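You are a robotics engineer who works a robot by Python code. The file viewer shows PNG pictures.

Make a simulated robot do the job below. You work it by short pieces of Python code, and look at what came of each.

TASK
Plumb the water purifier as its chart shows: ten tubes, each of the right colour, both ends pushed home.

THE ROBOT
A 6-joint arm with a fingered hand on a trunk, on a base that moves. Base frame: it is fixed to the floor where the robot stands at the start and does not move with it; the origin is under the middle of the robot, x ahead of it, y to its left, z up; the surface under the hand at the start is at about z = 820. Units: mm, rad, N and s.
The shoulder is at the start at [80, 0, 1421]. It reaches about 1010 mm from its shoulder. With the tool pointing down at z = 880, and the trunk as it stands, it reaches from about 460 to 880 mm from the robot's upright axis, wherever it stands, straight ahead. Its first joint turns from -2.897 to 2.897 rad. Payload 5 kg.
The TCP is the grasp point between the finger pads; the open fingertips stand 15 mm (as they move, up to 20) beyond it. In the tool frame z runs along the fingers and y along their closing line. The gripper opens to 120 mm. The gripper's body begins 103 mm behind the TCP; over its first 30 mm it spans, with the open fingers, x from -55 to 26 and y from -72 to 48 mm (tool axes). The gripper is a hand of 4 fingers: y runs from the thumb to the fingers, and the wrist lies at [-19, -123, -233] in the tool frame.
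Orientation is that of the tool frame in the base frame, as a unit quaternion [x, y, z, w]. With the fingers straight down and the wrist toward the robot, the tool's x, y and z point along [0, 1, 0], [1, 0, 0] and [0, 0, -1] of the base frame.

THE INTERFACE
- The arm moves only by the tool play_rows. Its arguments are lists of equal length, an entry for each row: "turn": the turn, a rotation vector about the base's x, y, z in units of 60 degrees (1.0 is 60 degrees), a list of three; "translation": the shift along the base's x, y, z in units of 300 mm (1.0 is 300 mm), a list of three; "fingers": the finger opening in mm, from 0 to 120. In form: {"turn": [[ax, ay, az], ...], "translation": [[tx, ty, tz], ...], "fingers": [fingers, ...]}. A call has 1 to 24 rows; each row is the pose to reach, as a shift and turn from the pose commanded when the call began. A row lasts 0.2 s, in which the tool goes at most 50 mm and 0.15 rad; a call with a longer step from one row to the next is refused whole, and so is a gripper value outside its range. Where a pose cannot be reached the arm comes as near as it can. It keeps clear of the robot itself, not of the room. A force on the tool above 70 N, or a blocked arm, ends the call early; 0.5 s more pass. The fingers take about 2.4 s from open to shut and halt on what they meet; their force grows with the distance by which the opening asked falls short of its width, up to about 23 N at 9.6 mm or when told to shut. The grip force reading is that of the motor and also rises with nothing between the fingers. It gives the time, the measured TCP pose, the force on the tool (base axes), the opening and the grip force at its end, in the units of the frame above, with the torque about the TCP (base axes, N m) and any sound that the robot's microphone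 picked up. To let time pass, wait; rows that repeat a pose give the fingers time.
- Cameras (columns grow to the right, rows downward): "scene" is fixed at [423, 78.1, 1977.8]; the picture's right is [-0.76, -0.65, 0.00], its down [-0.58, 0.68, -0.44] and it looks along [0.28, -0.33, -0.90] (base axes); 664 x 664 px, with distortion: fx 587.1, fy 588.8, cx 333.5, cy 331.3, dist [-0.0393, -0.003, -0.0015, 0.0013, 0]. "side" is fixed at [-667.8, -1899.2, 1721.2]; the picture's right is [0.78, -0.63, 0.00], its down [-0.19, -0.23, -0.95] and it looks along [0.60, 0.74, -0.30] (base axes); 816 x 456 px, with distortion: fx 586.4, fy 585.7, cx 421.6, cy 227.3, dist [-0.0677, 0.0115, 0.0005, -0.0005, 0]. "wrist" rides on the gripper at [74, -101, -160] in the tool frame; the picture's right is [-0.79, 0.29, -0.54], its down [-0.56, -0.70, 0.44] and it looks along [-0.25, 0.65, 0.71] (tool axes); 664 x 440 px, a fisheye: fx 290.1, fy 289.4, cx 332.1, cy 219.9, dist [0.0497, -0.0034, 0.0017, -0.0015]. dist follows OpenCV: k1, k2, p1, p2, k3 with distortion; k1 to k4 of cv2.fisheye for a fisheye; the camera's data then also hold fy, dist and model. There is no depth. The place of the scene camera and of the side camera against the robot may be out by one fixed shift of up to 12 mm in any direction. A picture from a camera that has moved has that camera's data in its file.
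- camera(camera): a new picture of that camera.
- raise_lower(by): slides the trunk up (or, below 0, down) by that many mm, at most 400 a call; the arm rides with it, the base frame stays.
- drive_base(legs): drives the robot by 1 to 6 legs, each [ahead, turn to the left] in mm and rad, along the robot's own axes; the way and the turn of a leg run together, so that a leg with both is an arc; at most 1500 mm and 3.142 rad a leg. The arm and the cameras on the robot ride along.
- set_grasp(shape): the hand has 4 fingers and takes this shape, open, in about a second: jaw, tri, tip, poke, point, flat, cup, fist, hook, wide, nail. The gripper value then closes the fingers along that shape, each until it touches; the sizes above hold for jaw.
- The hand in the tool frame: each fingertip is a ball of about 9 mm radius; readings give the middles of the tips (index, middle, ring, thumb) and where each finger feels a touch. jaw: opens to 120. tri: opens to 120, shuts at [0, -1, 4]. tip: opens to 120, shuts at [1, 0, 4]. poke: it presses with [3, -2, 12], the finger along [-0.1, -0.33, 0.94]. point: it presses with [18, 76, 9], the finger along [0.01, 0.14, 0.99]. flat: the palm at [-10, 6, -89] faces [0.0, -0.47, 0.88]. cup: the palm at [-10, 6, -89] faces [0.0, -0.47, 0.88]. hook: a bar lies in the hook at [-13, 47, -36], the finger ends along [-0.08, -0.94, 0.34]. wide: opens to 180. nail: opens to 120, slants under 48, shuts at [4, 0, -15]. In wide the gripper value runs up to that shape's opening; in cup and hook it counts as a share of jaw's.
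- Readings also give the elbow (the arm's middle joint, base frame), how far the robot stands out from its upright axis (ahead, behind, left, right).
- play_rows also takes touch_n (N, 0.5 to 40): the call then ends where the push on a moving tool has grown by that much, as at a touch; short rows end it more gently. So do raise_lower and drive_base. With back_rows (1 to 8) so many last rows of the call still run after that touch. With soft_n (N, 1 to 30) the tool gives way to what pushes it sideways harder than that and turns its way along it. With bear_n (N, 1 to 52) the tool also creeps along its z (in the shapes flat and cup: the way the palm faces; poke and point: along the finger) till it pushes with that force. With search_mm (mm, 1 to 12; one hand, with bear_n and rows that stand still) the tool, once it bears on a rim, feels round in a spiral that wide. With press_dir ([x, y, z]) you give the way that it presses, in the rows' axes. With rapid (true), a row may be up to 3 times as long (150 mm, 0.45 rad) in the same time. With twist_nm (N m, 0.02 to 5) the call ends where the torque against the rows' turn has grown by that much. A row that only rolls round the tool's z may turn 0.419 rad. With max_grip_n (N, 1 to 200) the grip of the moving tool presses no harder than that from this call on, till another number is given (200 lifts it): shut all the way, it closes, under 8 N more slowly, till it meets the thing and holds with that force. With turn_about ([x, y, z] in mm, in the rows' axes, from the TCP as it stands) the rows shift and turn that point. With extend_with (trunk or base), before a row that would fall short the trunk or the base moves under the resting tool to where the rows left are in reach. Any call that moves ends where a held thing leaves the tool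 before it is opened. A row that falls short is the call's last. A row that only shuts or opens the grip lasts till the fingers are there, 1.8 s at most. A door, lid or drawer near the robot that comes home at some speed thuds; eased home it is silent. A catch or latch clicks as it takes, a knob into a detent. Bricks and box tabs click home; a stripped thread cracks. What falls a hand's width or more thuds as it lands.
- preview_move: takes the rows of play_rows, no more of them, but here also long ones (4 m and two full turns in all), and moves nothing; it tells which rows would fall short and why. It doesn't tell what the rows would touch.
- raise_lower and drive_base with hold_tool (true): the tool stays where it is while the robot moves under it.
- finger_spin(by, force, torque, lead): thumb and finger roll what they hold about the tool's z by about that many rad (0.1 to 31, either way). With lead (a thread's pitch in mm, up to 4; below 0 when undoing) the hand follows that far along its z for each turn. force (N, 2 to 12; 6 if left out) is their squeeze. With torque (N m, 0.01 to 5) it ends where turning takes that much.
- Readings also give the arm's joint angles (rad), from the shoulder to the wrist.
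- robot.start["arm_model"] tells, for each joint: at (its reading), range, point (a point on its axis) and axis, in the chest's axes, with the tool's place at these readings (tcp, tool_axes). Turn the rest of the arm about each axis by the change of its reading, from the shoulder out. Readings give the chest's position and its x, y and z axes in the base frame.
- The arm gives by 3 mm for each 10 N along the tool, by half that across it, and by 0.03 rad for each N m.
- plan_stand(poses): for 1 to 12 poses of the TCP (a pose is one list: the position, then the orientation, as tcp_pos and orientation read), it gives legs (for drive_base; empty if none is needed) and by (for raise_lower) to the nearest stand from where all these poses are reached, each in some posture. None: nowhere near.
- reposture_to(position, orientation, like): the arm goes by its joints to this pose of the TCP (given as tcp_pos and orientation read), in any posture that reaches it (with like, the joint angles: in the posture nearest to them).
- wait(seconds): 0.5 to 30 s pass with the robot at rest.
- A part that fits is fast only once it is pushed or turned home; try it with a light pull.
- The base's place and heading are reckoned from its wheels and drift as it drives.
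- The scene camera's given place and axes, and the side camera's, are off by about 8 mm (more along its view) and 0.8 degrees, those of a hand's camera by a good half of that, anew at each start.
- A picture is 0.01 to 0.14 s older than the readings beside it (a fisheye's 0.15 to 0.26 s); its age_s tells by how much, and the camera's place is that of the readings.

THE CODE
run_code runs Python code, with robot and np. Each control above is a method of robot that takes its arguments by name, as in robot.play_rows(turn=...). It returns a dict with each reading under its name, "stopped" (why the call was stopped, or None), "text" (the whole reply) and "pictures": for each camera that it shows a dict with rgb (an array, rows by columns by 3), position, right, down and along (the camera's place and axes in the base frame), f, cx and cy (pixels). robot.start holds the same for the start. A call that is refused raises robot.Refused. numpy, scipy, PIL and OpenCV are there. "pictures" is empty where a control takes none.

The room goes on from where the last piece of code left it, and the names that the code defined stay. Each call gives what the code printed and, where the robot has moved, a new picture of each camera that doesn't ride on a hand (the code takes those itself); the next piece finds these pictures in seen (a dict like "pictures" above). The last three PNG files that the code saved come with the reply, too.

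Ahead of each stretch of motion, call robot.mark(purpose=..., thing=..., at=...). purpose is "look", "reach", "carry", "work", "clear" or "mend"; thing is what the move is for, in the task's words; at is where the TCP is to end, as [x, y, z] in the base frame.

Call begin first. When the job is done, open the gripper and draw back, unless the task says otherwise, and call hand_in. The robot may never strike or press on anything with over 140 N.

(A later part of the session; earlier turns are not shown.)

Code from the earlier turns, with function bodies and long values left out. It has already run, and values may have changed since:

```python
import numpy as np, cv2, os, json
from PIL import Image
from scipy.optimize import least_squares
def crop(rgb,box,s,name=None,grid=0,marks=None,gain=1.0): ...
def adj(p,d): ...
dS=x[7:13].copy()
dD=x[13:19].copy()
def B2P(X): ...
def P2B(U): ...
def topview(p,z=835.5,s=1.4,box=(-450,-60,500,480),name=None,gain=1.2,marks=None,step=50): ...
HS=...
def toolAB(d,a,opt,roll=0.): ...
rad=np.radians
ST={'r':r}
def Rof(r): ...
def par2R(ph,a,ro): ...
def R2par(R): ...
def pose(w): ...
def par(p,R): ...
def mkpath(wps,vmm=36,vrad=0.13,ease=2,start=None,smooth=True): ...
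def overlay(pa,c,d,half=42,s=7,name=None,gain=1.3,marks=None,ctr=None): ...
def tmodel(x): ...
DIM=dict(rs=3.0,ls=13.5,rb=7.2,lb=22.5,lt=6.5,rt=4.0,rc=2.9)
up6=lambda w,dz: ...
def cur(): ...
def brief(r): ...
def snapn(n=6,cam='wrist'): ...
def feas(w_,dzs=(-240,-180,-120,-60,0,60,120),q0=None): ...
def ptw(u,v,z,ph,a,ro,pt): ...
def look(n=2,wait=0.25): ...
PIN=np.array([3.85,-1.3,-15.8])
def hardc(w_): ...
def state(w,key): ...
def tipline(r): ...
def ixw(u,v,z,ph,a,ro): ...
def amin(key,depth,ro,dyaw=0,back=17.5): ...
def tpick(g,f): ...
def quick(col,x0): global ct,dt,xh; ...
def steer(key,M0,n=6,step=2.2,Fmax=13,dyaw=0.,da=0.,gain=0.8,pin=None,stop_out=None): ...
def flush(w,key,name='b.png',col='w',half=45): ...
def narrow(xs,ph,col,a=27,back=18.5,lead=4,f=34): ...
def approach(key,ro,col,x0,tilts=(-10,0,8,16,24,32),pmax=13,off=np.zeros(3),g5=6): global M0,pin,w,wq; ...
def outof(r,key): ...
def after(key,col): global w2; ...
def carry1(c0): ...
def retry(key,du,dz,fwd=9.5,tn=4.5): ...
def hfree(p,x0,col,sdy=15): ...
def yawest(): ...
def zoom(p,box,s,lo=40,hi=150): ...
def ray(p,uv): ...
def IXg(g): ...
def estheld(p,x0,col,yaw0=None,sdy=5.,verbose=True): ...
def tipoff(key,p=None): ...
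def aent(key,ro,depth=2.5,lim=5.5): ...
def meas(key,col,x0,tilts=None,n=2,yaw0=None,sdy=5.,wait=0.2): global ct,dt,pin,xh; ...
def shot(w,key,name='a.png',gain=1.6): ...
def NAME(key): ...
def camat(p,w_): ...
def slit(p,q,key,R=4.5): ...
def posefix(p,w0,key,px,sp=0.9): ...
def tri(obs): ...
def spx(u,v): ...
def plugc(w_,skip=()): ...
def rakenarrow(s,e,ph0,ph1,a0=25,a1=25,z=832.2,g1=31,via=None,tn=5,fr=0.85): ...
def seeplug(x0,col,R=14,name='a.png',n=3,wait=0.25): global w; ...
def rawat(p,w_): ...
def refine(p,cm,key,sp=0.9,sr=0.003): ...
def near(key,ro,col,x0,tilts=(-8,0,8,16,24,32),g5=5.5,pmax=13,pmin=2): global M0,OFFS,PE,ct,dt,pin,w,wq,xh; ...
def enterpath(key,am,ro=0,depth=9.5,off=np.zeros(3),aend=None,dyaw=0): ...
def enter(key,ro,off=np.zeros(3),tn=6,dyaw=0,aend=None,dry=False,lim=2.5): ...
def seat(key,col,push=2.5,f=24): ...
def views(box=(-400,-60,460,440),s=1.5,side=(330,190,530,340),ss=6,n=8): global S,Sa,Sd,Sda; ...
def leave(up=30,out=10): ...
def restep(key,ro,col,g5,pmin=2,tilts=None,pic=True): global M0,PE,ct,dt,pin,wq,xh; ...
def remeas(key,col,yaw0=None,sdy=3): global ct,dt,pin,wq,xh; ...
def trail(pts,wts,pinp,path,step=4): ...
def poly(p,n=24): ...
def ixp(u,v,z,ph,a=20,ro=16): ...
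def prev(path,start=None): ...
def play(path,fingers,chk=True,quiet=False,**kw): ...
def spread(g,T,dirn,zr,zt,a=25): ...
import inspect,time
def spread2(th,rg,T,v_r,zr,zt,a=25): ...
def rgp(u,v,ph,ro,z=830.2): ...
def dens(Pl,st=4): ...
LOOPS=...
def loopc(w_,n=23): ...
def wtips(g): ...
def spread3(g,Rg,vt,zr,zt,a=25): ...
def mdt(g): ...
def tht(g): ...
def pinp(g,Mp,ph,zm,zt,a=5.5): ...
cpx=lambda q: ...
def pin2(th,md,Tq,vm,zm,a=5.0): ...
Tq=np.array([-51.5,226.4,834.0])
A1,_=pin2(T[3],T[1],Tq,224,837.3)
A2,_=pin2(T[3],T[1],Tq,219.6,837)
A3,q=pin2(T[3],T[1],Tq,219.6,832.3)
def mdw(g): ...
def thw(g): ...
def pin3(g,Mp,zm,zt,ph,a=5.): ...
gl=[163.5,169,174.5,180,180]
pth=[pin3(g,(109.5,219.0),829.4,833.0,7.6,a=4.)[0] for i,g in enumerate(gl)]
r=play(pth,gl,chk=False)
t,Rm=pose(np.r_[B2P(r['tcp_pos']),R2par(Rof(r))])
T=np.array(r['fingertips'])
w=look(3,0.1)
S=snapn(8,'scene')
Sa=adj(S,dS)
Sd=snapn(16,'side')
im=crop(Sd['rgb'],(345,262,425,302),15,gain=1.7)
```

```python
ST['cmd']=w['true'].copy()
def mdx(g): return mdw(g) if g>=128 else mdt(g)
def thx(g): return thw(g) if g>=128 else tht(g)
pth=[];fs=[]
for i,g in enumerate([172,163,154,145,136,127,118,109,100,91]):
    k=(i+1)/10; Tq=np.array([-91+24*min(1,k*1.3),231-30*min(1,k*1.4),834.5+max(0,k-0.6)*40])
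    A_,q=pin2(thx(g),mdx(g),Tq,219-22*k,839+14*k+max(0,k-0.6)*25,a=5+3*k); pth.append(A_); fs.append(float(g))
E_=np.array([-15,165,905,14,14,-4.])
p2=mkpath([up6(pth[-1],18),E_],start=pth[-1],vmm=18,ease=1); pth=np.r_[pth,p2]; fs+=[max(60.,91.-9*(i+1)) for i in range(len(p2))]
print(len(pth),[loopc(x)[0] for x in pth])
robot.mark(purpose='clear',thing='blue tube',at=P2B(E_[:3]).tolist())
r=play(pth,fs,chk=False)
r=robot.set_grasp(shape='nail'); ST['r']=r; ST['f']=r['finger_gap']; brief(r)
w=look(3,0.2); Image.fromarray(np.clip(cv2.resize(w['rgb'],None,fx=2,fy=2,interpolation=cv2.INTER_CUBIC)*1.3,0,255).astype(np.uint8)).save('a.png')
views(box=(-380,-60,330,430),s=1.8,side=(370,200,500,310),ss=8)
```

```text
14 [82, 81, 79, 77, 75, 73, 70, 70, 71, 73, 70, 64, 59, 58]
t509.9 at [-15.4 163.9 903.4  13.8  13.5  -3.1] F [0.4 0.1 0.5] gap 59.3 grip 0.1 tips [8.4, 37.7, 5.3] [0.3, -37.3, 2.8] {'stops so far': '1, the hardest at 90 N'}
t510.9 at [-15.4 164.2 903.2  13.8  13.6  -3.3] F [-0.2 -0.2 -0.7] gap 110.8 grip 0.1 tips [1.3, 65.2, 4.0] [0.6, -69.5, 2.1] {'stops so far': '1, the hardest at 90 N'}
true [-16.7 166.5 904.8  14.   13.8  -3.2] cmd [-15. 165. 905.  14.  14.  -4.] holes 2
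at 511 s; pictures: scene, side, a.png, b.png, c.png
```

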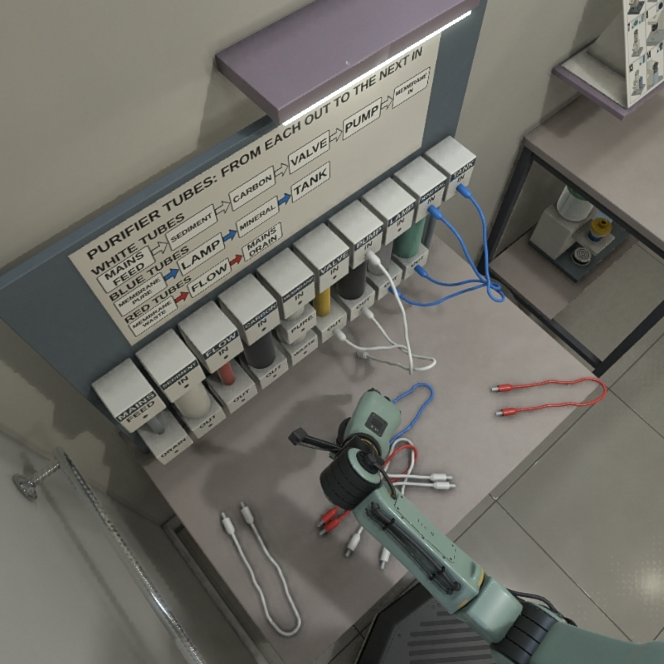

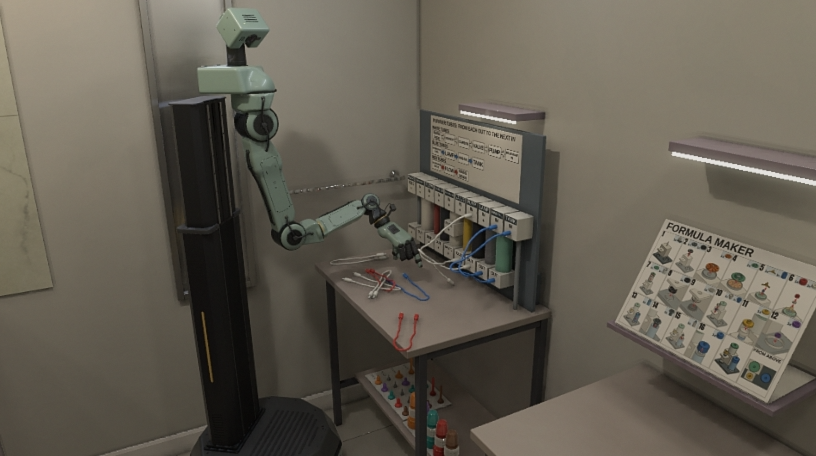

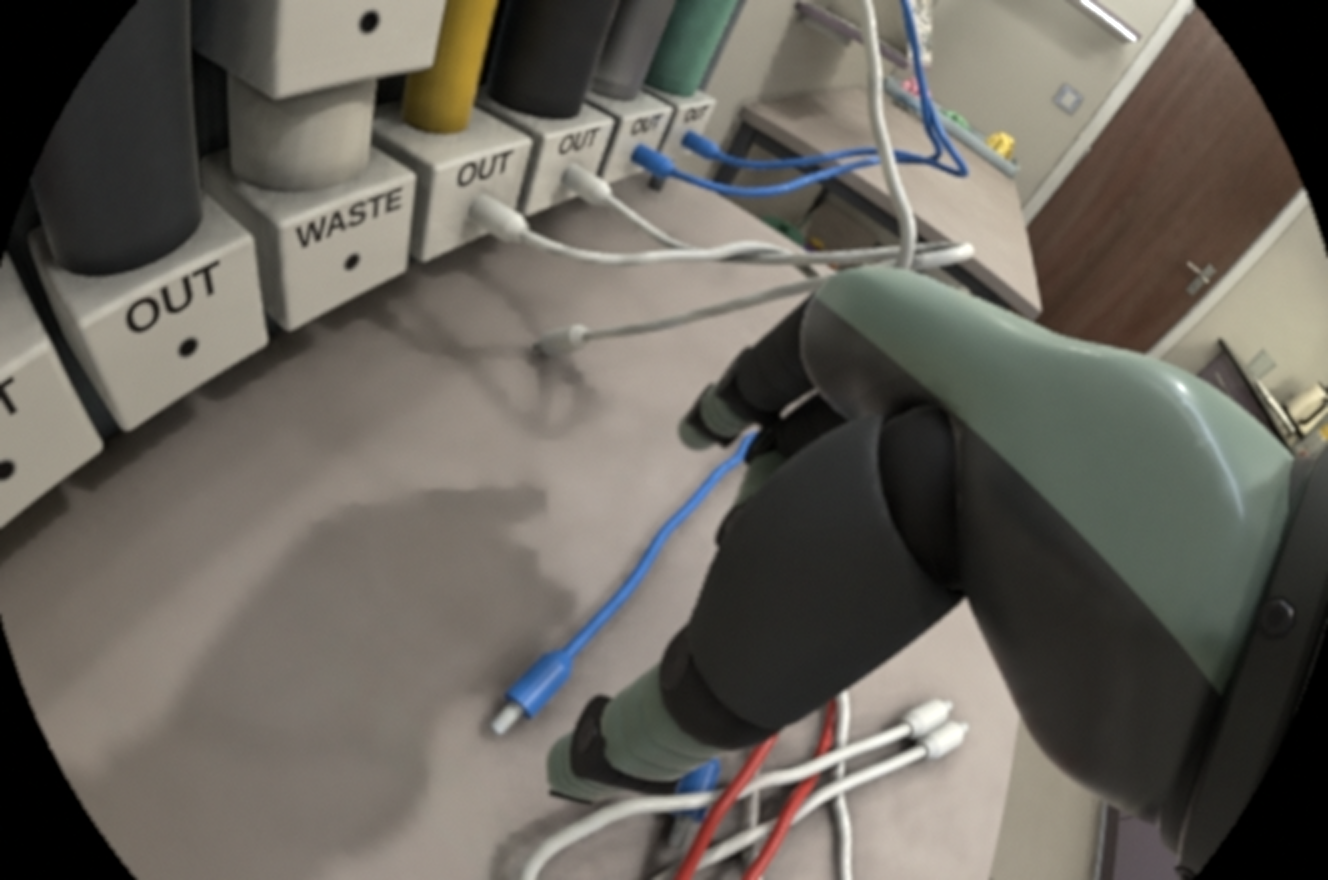

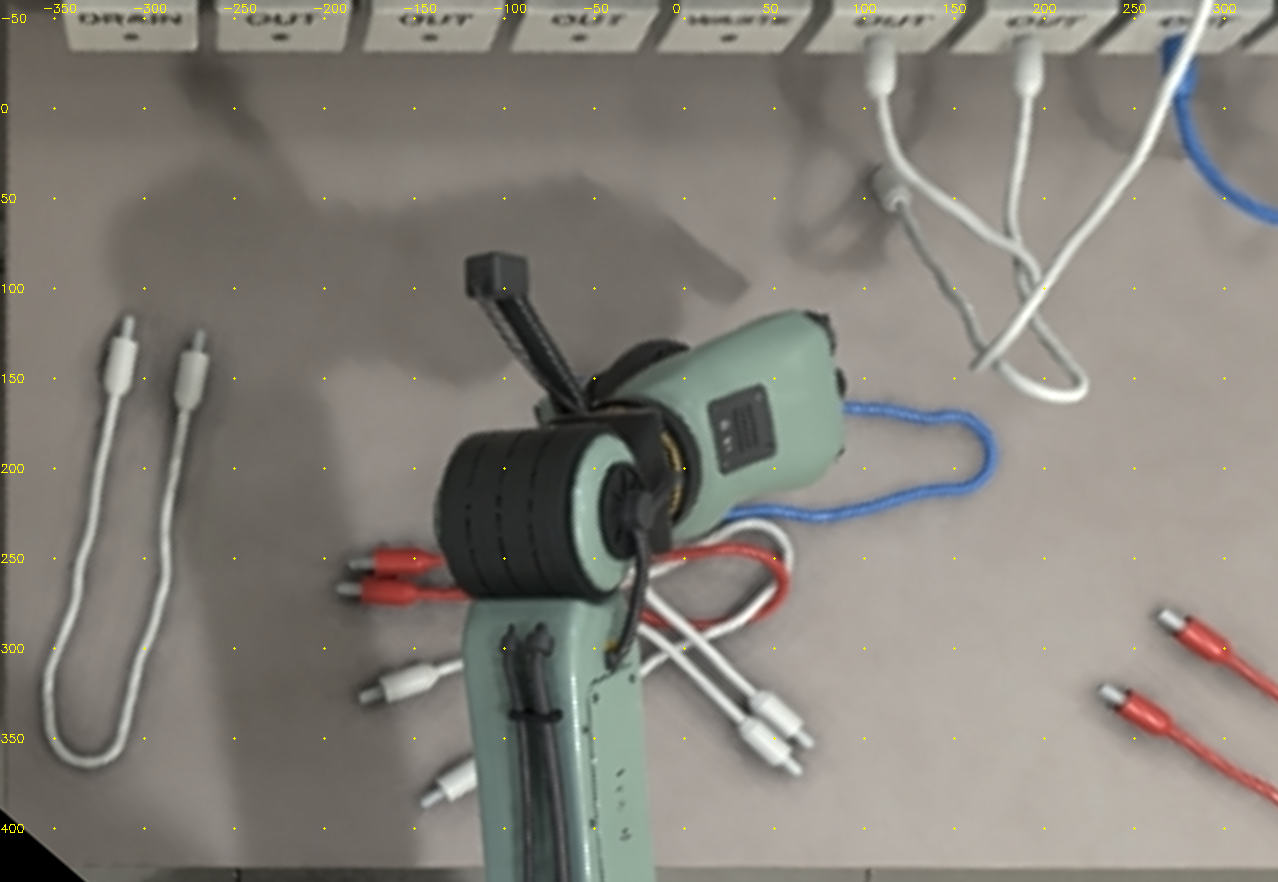

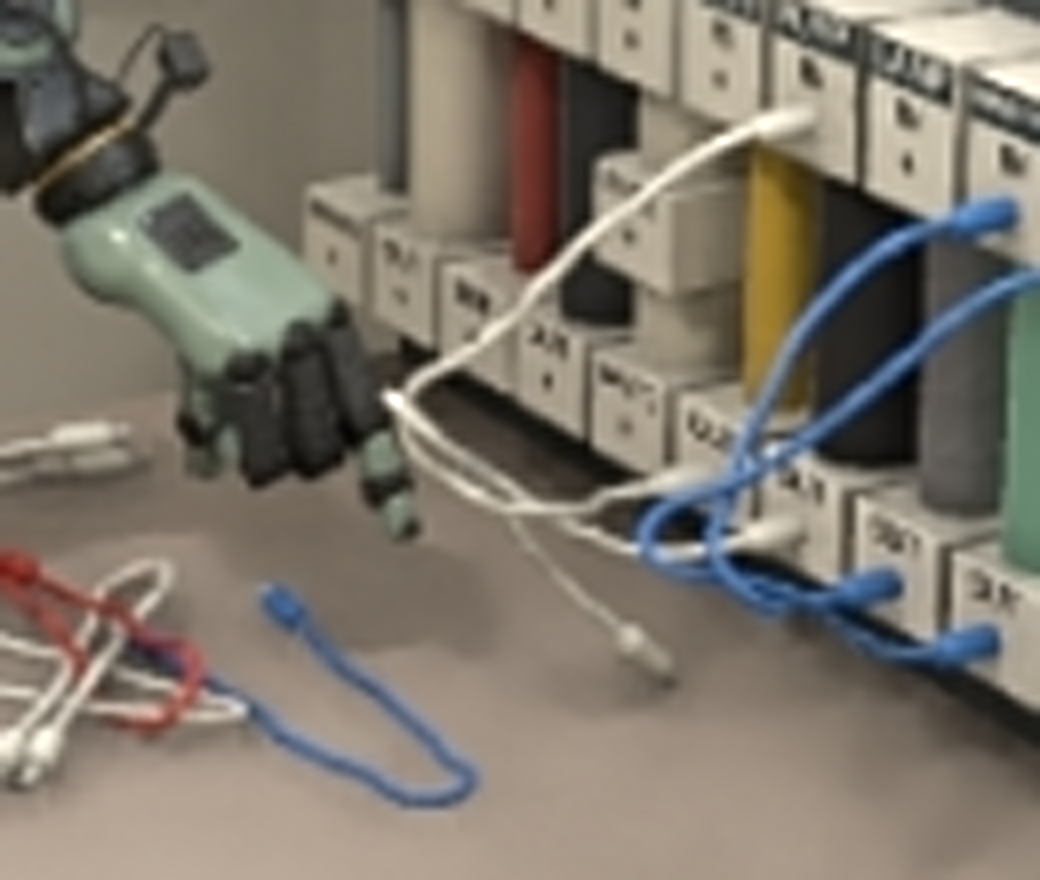

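```python
w=look(10,0.1); Image.fromarray(crop(w['rgb'],(220,70,500,200),4.6,gain=1.3)).save('a.png')
S=snapn(30,'scene'); Sa=adj(S,dS); Image.fromarray(crop(S['rgb'],(330,295,445,385),11,gain=1.2)).save('b.png')
Sd=snapn(30,'side'); Sda=adj(Sd,dD); Image.fromarray(crop(Sd['rgb'],(410,235,480,292),17,gain=1.4)).save('c.png')
```

```text
true [-16.7 166.4 904.8  14.1  13.8  -3.2] cmd [-15. 165. 905.  14.  14.  -4.] holes 2
at 511 s; pictures: a.png, b.png, c.png
```

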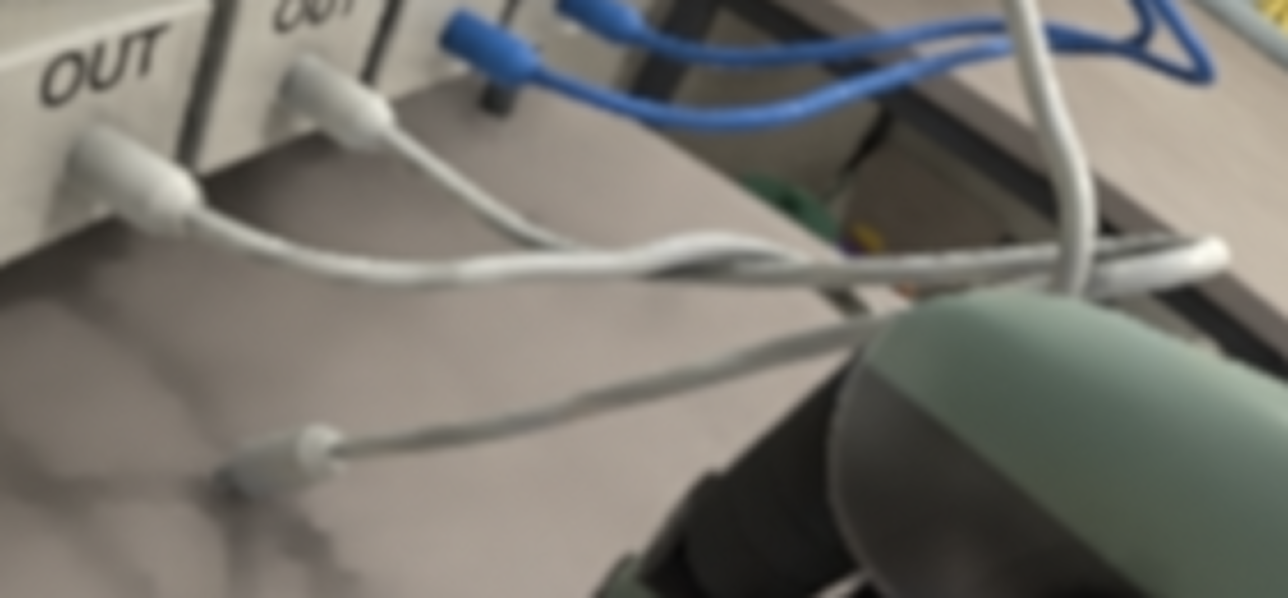

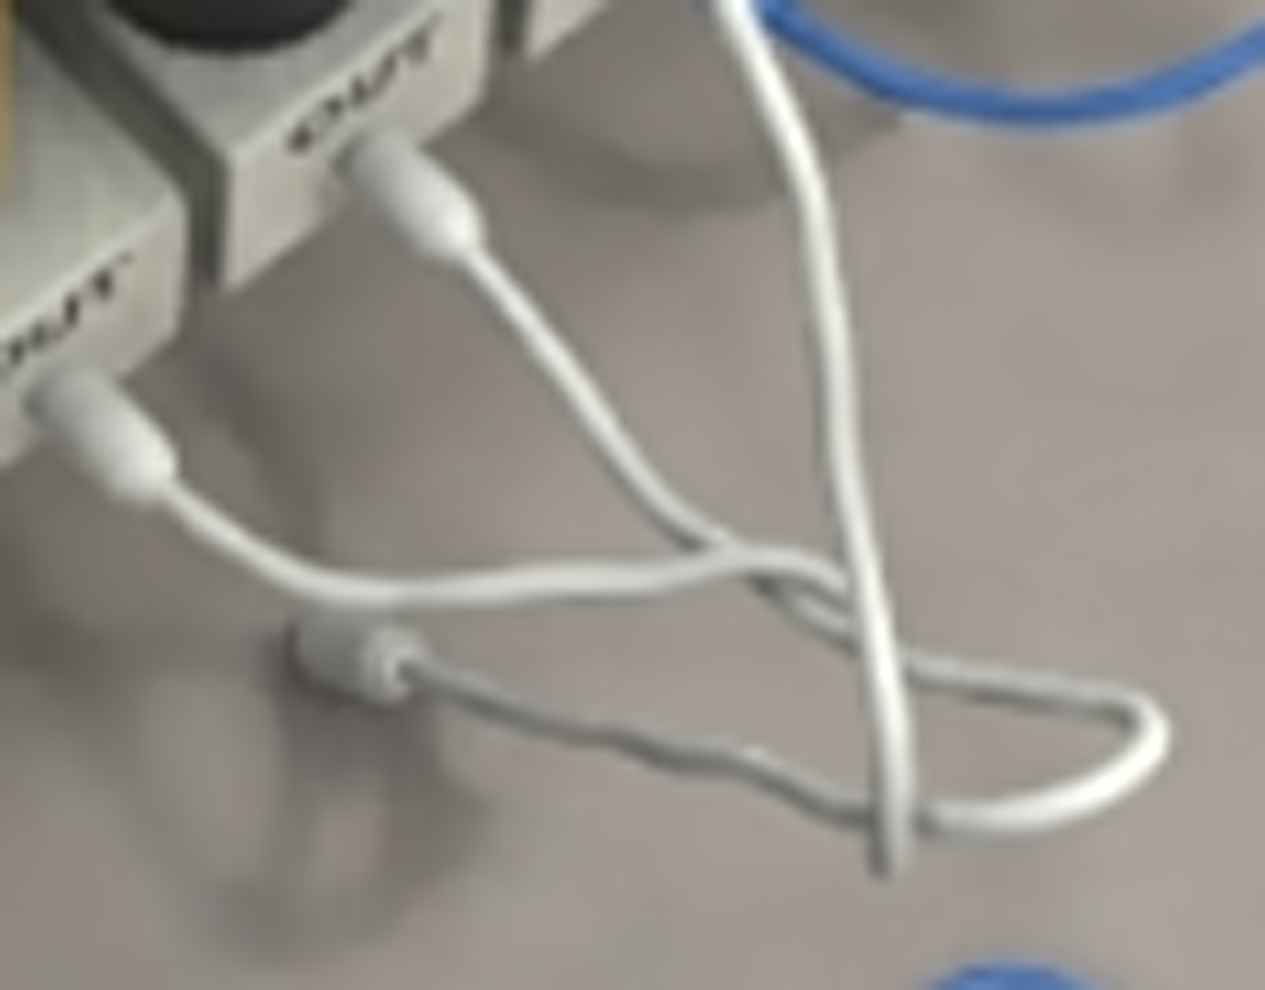

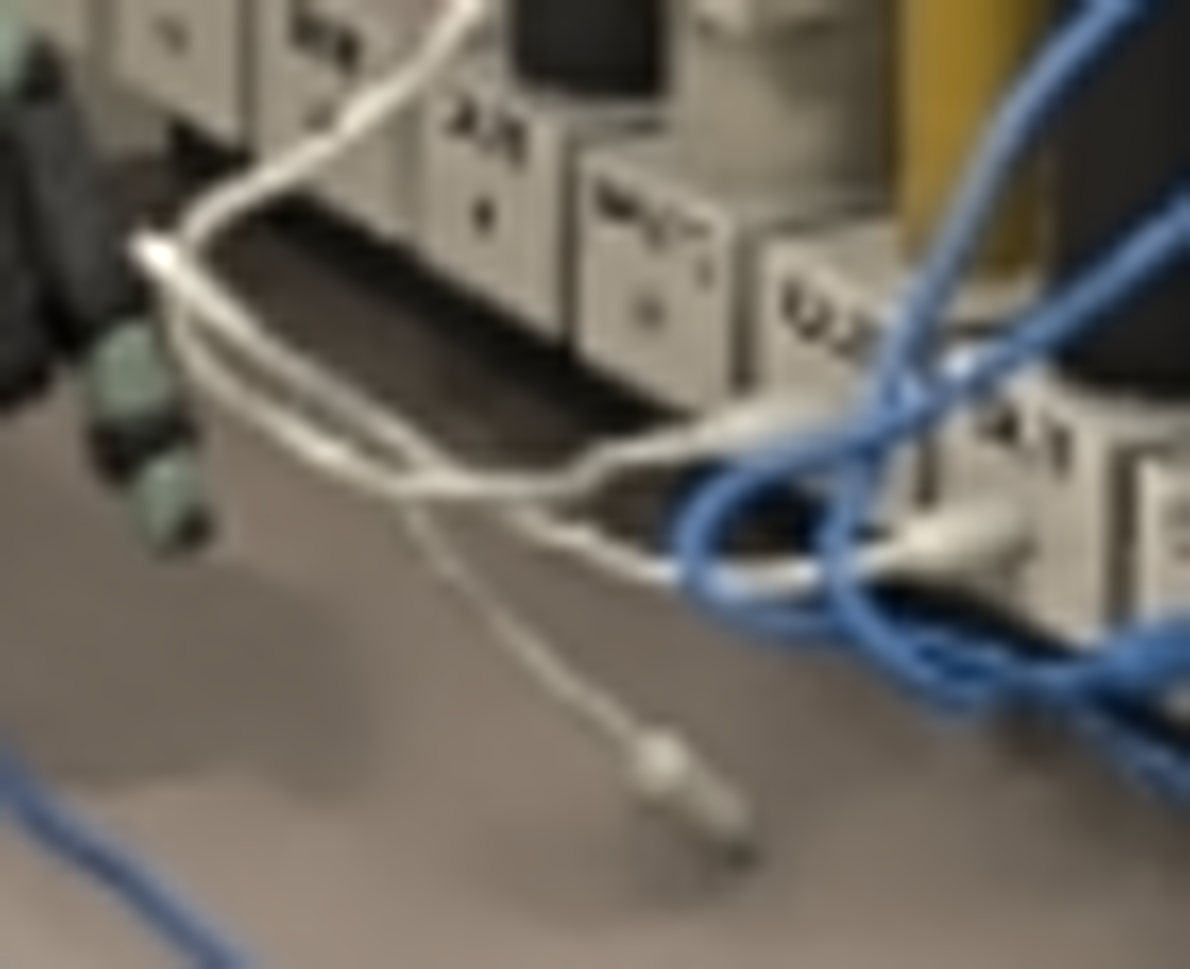

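```python
cw=lambda q:(np.array(q,float)+.5)/4.6-.5+[220,70]; cs=lambda q:(np.array(q,float)+.5)/11-.5+[330,295]; cd=lambda q:(np.array(q,float)+.5)/17-.5+[410,235]
pa=w['cam']
def t3(a=None,b=None,c=None):
    o=[]
    if a: o.append((pa,cw(a)))
    if b: o.append((Sa,cs(b)))
    if c: o.append((Sda,cd(c)))
    return tri(o)
cone=t3((338,452),(405,660),(645,742)); tip=t3((225,478),None,(745,850)); print(cone.round(1),tip.round(1),np.linalg.norm(cone-tip))
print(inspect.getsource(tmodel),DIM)
def curve3(pxs,cam,other,ocam):
    # match each pixel of one view to the nearest point of a polyline in another view
    O=dens(np.c_[other,np.zeros(len(other))],0.3)[:,:2]; do=ray(ocam,O); out=[]
    for q in pxs:
        d=ray(cam,q)[0]; n=np.cross(d,do); dist=np.abs(n@(ocam['position']-cam['position']))/np.linalg.norm(n,axis=1); j=dist.argmin(); out.append(np.r_[tri([(cam,q),(ocam,O[j])]),dist[j]])
    return np.array(out).round(0)
print('free leg',curve3(cs([(405,660),(520,712),(640,745),(750,775),(850,820),(1020,822),(1130,775),(1155,730)]),Sa,cw([(338,452),(450,435),(580,400),(700,372),(860,325),(1020,288),(1130,272),(1222,255)]),pa))
print('W2 fixed',curve3(cs([(470,248),(580,385),(680,520),(810,605),(920,665),(1110,700)]),Sa,cw([(385,128),(470,200),(560,243),(700,265),(850,272),(1000,262),(1200,247)]),pa))
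print('W1 low',curve3(cs([(165,485),(260,560),(360,592),(520,587),(660,575),(760,558),(840,585)]),Sa,cw([(190,207),(280,250),(400,272),(520,268),(640,260),(720,245),(790,265),(860,312)]),pa))
x0=np.r_[tip+(cone-tip)*13.8/np.linalg.norm(cone-tip),np.degrees(np.arctan2(cone[0]-tip[0],cone[1]-tip[1])),-np.degrees(np.arcsin((cone[2]-tip[2])/np.linalg.norm(cone-tip)))]; print(x0.round(1))
overlay(pa,*tmodel(x0),name='a.png',half=35,s=8,gain=1.5);
```

```text
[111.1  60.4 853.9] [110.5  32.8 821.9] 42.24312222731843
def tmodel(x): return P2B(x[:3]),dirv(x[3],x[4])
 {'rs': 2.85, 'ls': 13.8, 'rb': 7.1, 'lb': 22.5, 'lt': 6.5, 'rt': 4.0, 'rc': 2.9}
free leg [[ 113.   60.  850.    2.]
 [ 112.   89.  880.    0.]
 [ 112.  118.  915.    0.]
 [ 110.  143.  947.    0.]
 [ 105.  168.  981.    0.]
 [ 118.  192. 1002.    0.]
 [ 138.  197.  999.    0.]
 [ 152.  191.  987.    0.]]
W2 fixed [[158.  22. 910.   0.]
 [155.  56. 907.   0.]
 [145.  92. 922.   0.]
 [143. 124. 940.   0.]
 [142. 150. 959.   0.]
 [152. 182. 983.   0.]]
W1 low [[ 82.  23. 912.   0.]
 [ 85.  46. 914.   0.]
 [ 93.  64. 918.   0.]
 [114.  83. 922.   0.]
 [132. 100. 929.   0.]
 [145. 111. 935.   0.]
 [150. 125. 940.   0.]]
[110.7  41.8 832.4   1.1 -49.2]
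at 511 s; pictures: a.png
```

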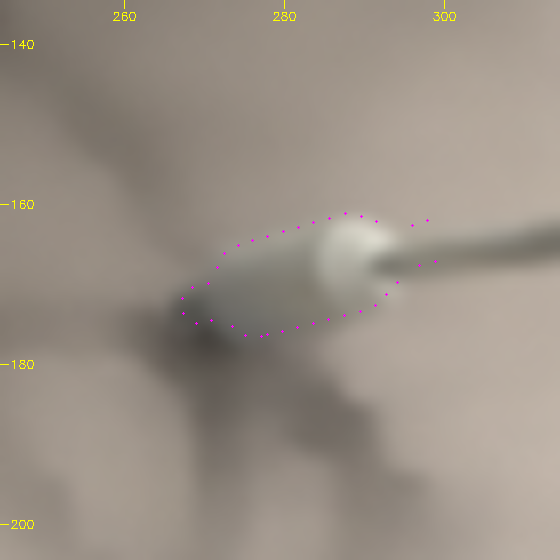

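```python
LOOPS['W1']=dens([(157,30,1108),(150,90,1085),(125,150,1030),(102,179,987),(108,168,958),(135,145,942),(150,125,940),(145,111,935),(132,100,929),(114,83,922),(93,64,918),(85,46,914),(82,23,912)])
LOOPS['W2']=dens([(158,22,910),(155,56,907),(145,92,922),(143,124,940),(142,150,959),(152,191,987),(138,197,999),(118,192,1002),(105,168,981),(110,143,947)])
xW=x0.copy(); c,d=tmodel(xW)
def graspD(c,d,tau,rho,back=18):
    R=toolAB(d,rad(tau),'A',rad(rho)); return par(c-back*d-R@PIN,R)
def tabc(w_):
    p,R=pose(w_); X=p+HS[:,:3]@R.T; return (X[:,2]-HS[:,3]-820.5).min()
for rho in (-100,-85,-70,-55,-40,-20,40,70):
    print(rho)
    for tau in (15,25,35,45):
        g=graspD(c,d,tau,rho); p,R=pose(g); U=B2P(p+HS[:,:3]@R.T)
        print('  ',tau,g.round(0),'hard',round(hardc(g)),'tab',round(tabc(g)),'plug',plugc(g),'loop',loopc(g),'wrist',U[2].round(0),feas(g,(47,)))
```

```text
-100
   15 [127.  50. 848. 104. -84. -40.] hard -96 tab -97 plug (5.0, 'VALVE_B', 15) loop (0, 'W1', 20) wrist [-65. 226. 804.]  47:--
   25 [126.  48. 846. 104. -74. -40.] hard -74 tab -75 plug (1.0, 'VALVE_B', 15) loop (-1, 'W1', 20) wrist [-48. 246. 832.]  47:--
   35 [126.  46. 844. 104. -64. -40.] hard -52 tab -53 plug (-2.0, 'VALVE_B', 15) loop (3, 'W1', 20) wrist [-26. 262. 858.]  47:m0.28j3c-52q7=2.0
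   45 [124.  45. 842. 104. -54. -40.] hard -29 tab -30 plug (-4.0, 'VALVE_B', 15) loop (0, 'W1', 15) wrist [  1. 275. 881.]  47:m0.20j3c-29q7=2.1
-85
   15 [127.  53. 846.  85. -71. -41.] hard -69 tab -70 plug (0.0, 'VALVE_B', 15) loop (-1, 'W1', 20) wrist [-100.  187.  838.]  47:--
   25 [127.  51. 844.  85. -61. -41.] hard -46 tab -47 plug (-2.0, 'VALVE_B', 15) loop (4, 'W1', 20) wrist [-83. 210. 863.]  47:--
   35 [126.  49. 842.  85. -51. -41.] hard -24 tab -25 plug (-3.0, 'VALVE_B', 15) loop (3, 'W1', 15) wrist [-60. 232. 885.]  47:m0.52j2c-24q7=1.8
   45 [125.  48. 840.  85. -41. -41.] hard -3 tab -10 plug (-3.0, 'VALVE_B', 15) loop (-3, 'W1', 11) wrist [-33. 250. 903.]  47:m0.75j3c-3q7=1.7
-70
   15 [127.  56. 843.  65. -59. -38.] hard -37 tab -38 plug (7.0, 'VALVE_B', 10) loop (5, 'W1', 11) wrist [-121.  143.  876.]  47:--
   25 [126.  54. 841.  65. -49. -38.] hard -14 tab -15 plug (6.0, 'VALVE_B', 9) loop (-1, 'W1', 10) wrist [-104.  169.  898.]  47:--
   35 [126.  52. 839.  65. -39. -38.] hard 7 tab -8 plug (7.0, 'VALVE_B', 9) loop (-6, 'W1', 10) wrist [-83. 195. 917.]  47:m0.54j2c7q7=1.6
   45 [124.  50. 837.  65. -29. -38.] hard 27 tab -8 plug (12.0, 'VALVE_B', 15) loop (-12, 'W1', 10) wrist [-57. 219. 931.]  47:m0.82j2c13q7=1.5
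-55
   15 [125.  59. 840.  48. -49. -32.] hard -4 tab -5 plug (-12.0, 'VALVE_B', 9) loop (-11, 'W1', 10) wrist [-125.   96.  917.]  47:--
   25 [125.  57. 838.  48. -39. -32.] hard 14 tab -5 plug (-13.0, 'VALVE_B', 9) loop (-14, 'W1', 10) wrist [-111.  126.  936.]  47:--
   35 [124.  55. 837.  48. -29. -32.] hard 24 tab -5 plug (-6.0, 'VALVE_B', 9) loop (-15, 'W1', 10) wrist [-92. 155. 951.]  47:m0.49j2c11q7=1.5
   45 [123.  53. 835.  48. -19. -32.] hard 34 tab -5 plug (5.0, 'VALVE_B', 9) loop (-17, 'W1', 9) wrist [-69. 184. 961.]  47:m0.80j2c14q7=1.5
-40
   15 [123.  62. 838.  34. -42. -25.] hard -6 tab 0 plug (-26.0, 'VALVE_B', 9) loop (-16, 'W1', 10) wrist [-113.   50.  956.]  47:--
   25 [122.  60. 836.  34. -32. -25.] hard 5 tab 0 plug (-20.0, 'VALVE_B', 9) loop (-19, 'W1', 9) wrist [-102.   82.  974.]  47:--
   35 [122.  58. 834.  34. -22. -25.] hard 18 tab 0 plug (-8.0, 'VALVE_B', 9) loop (-14, 'W1', 9) wrist [-87. 115. 986.]  47:m0.35j2c15q7=1.6
   45 [121.  55. 833.  34. -12. -25.] hard 29 tab -1 plug (2.0, 'PUMP_B', 15) loop (-16, 'W1', 11) wrist [-69. 148. 992.]  47:m0.76j2c19q7=1.5
-20
   15 [118.  64. 836.  17. -36. -13.] hard -50 tab 8 plug (-19.0, 'VALVE_B', 7) loop (-8, 'W1', 7) wrist [ -74.   -5. 1003.]  47:--
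   25 [118.  62. 834.  17. -26. -13.] hard -28 tab 8 plug (-13.0, 'VALVE_B', 7) loop (-10, 'W1', 7) wrist [ -68.   29. 1019.]  47:--
   35 [117.  60. 833.  17. -16. -13.] hard -8 tab 8 plug (-1.0, 'VALVE_B', 7) loop (-7, 'W1', 7) wrist [ -60.   65. 1028.]  47:--
   45 [117.  57. 831.  17.  -6. -13.] hard 15 tab 7 plug (9.0, 'PUMP_B', 15) loop (-17, 'W1', 11) wrist [ -49.  101. 1032.]  47:m0.64j2c15q7=1.5
40
   15 [102.  64. 837. -31. -42.  25.] hard -61 tab -2 plug (-26.0, 'PUMP_B', 7) loop (-16, 'W2', 7) wrist [ 146.  -74. 1058.]  47:--
   25 [102.  62. 835. -31. -32.  25.] hard -65 tab -2 plug (-25.0, 'PUMP_T', 2) loop (-15, 'W2', 7) wrist [ 136.  -41. 1076.]  47:--
   35 [102.  59. 833. -31. -22.  25.] hard -58 tab -2 plug (-24.0, 'PUMP_T', 2) loop (-14, 'W2', 11) wrist [ 122.   -8. 1088.]  47:--
   45 [103.  57. 832. -31. -12.  25.] hard -25 tab -2 plug (-10.0, 'PUMP_T', 2) loop (-12, 'W1', 8) wrist [ 105.   26. 1094.]  47:--
70
   15 [ 96.  59. 841. -63. -59.  38.] hard -54 tab -13 plug (-22.0, 'PUMP_B', 12) loop (-12, 'W2', 12) wrist [ 259.  -38. 1026.]  47:--
   25 [ 96.  57. 839. -63. -49.  38.] hard -48 tab -10 plug (-19.0, 'PUMP_B', 12) loop (-15, 'W2', 12) wrist [ 244.  -11. 1048.]  47:--
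   35 [ 97.  55. 837. -63. -39.  38.] hard -26 tab -10 plug (-8.0, 'PUMP_B', 12) loop (-11, 'W2', 8) wrist [ 223.   16. 1066.]  47:--
   45 [ 98.  53. 836. -63. -29.  38.] hard -16 tab -10 plug (-9.0, 'PUMP_T', 2) loop (-22, 'W2', 8) wrist [ 198.   40. 1080.]  47:--
at 511 s; pictures: none, as the robot has not moved
```

```python
LEG=dens([(110.5,33,822),(111,60,853),(112,89,881),(112,118,915),(110,143,947),(105,168,981)])
def HSg(g):
    H_=HS.copy(); k=np.clip((g-30)/90,0,1); ix=IXg(min(g,86)); ix[1]=9+g/2
    H_[15]=[4,58+10*k,-44-2*k,12]; H_[16]=[2,40+33*k,-17-4*k,10.5]; H_[14]=[0,-42-30*k,-18-2*k,12]; H_[13]=[2,-48-16*k,-60+6*k,16]
    return np.r_[H_,[[*ix,9.2]],[[0,-ix[1],ix[2],9.2]]]
def softc(w_,g,objs):
    H_=HSg(g); p,R=pose(w_); U=B2P(p+H_[:,:3]@R.T); o=[]
    for k,L_ in objs.items():
        d=np.linalg.norm(U[:,None]-L_[None],axis=2).min(1)-H_[:,3]-2.9; o.append(f'{k}:{d.min():.0f}({d.argmin()})')
    return ' '.join(o)+f' tab {(U[:,2]-H_[:,3]-820.5).min():.0f} hard {hardc(w_):.0f}'
def ixq(u,v,z,ph,a,ro,g): 
    ix=IXg(min(g,86)); ix[1]=9+g/2; return ptw(u,v,z,ph,a,ro,ix)
OB=dict(W1=LOOPS['W1'],W2=LOOPS['W2'],leg=LEG)
ST['cmd']=w['true'].copy(); t,Rm=pose(cur()); print(B2P(t+Rm@np.array(w['r']['fingertips'][0])).round(0))
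for ph,a,ro in [(0,5,-12),(-8,0,-12),(0,-5,-12),(10,-10,-12),(0,5,-20)]:
    print(ph,a,ro)
    for q in [(112,112,938),(128,117,908)]:
        x=ixq(*q,ph,a,ro,116); print('   ',q,softc(x,116,OB),feas(x,(47,)))
for q,ph,a,ro,g in [((85,105,885),5,-5,-10,110),((55,92,860),18,-12,-6,95),((36,78,846),35,-16,-4,70),((26,90,846),45,-16,-4,70),((45,65,846),25,-16,-4,70)]:
    x=ixq(*q,ph,a,ro,g); print(q,x.round(0),softc(x,g,dict(W1=LOOPS['W1'])),plugc(x),feas(x,(47,)))
```

```text
[ 46. 148. 905.]
0 5 -12
    (112, 112, 938) W1:13(23) W2:20(23) leg:7(23) tab 80 hard 48  47:m0.33j4c48q7=1.6
    (128, 117, 908) W1:4(16) W2:3(16) leg:4(23) tab 50 hard 58  47:m0.40j4c58q7=1.6
-8 0 -12
    (112, 112, 938) W1:13(23) W2:20(23) leg:7(23) tab 80 hard 10  47:m0.22j4c10q7=1.7
    (128, 117, 908) W1:2(16) W2:3(16) leg:4(23) tab 50 hard 15  47:m0.29j4c15q7=1.7
0 -5 -12
    (112, 112, 938) W1:13(23) W2:20(23) leg:7(23) tab 80 hard 25  47:m0.23j4c25q7=1.5
    (128, 117, 908) W1:0(16) W2:3(16) leg:4(23) tab 50 hard 28  47:m0.30j4c28q7=1.5
10 -10 -12
    (112, 112, 938) W1:13(23) W2:20(23) leg:7(23) tab 80 hard 48  47:m0.27j4c48q7=1.3
    (128, 117, 908) W1:-1(16) W2:3(20) leg:3(20) tab 50 hard 52  47:m0.34j4c52q7=1.3
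0 5 -20
    (112, 112, 938) W1:13(23) W2:20(23) leg:7(23) tab 62 hard 59  47:m0.36j4c59q7=1.6
    (128, 117, 908) W1:6(16) W2:7(16) leg:4(16) tab 32 hard 60  47:m0.42j4c60q7=1.7
(85, 105, 885) [ 21. 110. 879.   5.  -5. -10.] W1:20(16) tab 33 hard 46 (64.0, 'VALVE_B', 15)  47:m0.35j4c46q7=1.5
(55, 92, 860) [  1. 109. 859.  18. -12.  -6.] W1:27(15) tab 19 hard 58 (50.0, 'VALVE_B', 15)  47:m0.42j4c58q7=1.3
(36, 78, 846) [ -0. 103. 846.  35. -16.  -4.] W1:37(15) tab 10 hard 53 (44.0, 'VALVE_B', 15)  47:m0.57j4c52q7=1.1
(26, 90, 846) [ -6. 121. 846.  45. -16.  -4.] W1:52(15) tab 10 hard 72 (61.0, 'VALVE_B', 15)  47:m0.64j4c64q7=0.9
(45, 65, 846) [  5.  83. 846.  25. -16.  -4.] W1:24(15) tab 10 hard 33 (27.0, 'VALVE_B', 15)  47:m0.54j4c33q7=1.3
at 511 s; pictures: none, as the robot has not moved
```

```python
wp=[ixq(78,120,936,4,7,-15,116),ixq(118,110,942,0,5,-20,116),ixq(127,113,920,0,5,-20,116)]
pth=mkpath(wp,vmm=16,vrad=0.08,ease=1)
for x in pth: print(softc(x,116,OB))
robot.mark(purpose='reach',thing='white tube from PUMP OUT: hanging end',at=P2B(pth[-1][:3]).tolist())
r=play(pth,116,chk=False)
w=look(4,0.2); t,Rm=pose(w['true']); T=np.array(w['r']['fingertips']); print(T,[B2P(t+Rm@x).round(1) for x in T])
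Image.fromarray(crop(w['rgb'],(150,60,480,330),3.8,gain=1.3)).save('a.png')
S=snapn(10,'scene'); Sa=adj(S,dS); Image.fromarray(crop(S['rgb'],(310,295,445,400),9,gain=1.2)).save('b.png')
Sd=snapn(10,'side'); Sda=adj(Sd,dD); Image.fromarray(crop(Sd['rgb'],(400,225,480,292),14,gain=1.4)).save('c.png')
```

```text
W1:44(15) W2:43(15) leg:43(15) tab 67 hard 148
W1:42(15) W2:35(16) leg:35(16) tab 68 hard 130
W1:39(16) W2:29(16) leg:29(16) tab 69 hard 111
W1:38(16) W2:25(16) leg:21(23) tab 70 hard 92
W1:33(23) W2:22(23) leg:14(23) tab 70 hard 75
W1:22(23) W2:19(23) leg:8(23) tab 68 hard 64
W1:11(23) W2:17(23) leg:6(23) tab 62 hard 61
W1:3(23) W2:9(23) leg:5(23) tab 51 hard 57
W1:4(23) W2:9(23) leg:4(23) tab 44 hard 57
t513.4 at [ 63.  110.9 901.2   0.1   5.3 -20.2] F [ 0.7 -0.3  0.5] gap 108.5 grip 0.0 tips [-0.2, 67.5, 3.0] [0.9, -67.8, 2.9] {'stops so far': '1, the hardest at 90 N'}
true [ 62.7 111.3 903.2   0.6   4.3 -20.2] cmd [ 62.2 113.8 902.    0.    5.  -20. ] holes 1
[[ -0.2  67.5   3. ]
 [-11.7  -4.  -54.7]
 [-32.7  -7.5 -65.1]
 [  0.9 -67.8   2.9]] [array([127.1, 110.6, 923.8]), array([ 40.5, 127.3, 952.2]), array([ 34.4, 149.1, 959.3]), array([  0.1, 110.9, 877.1])]
at 519 s; pictures: scene, side, a.png, b.png, c.png
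```

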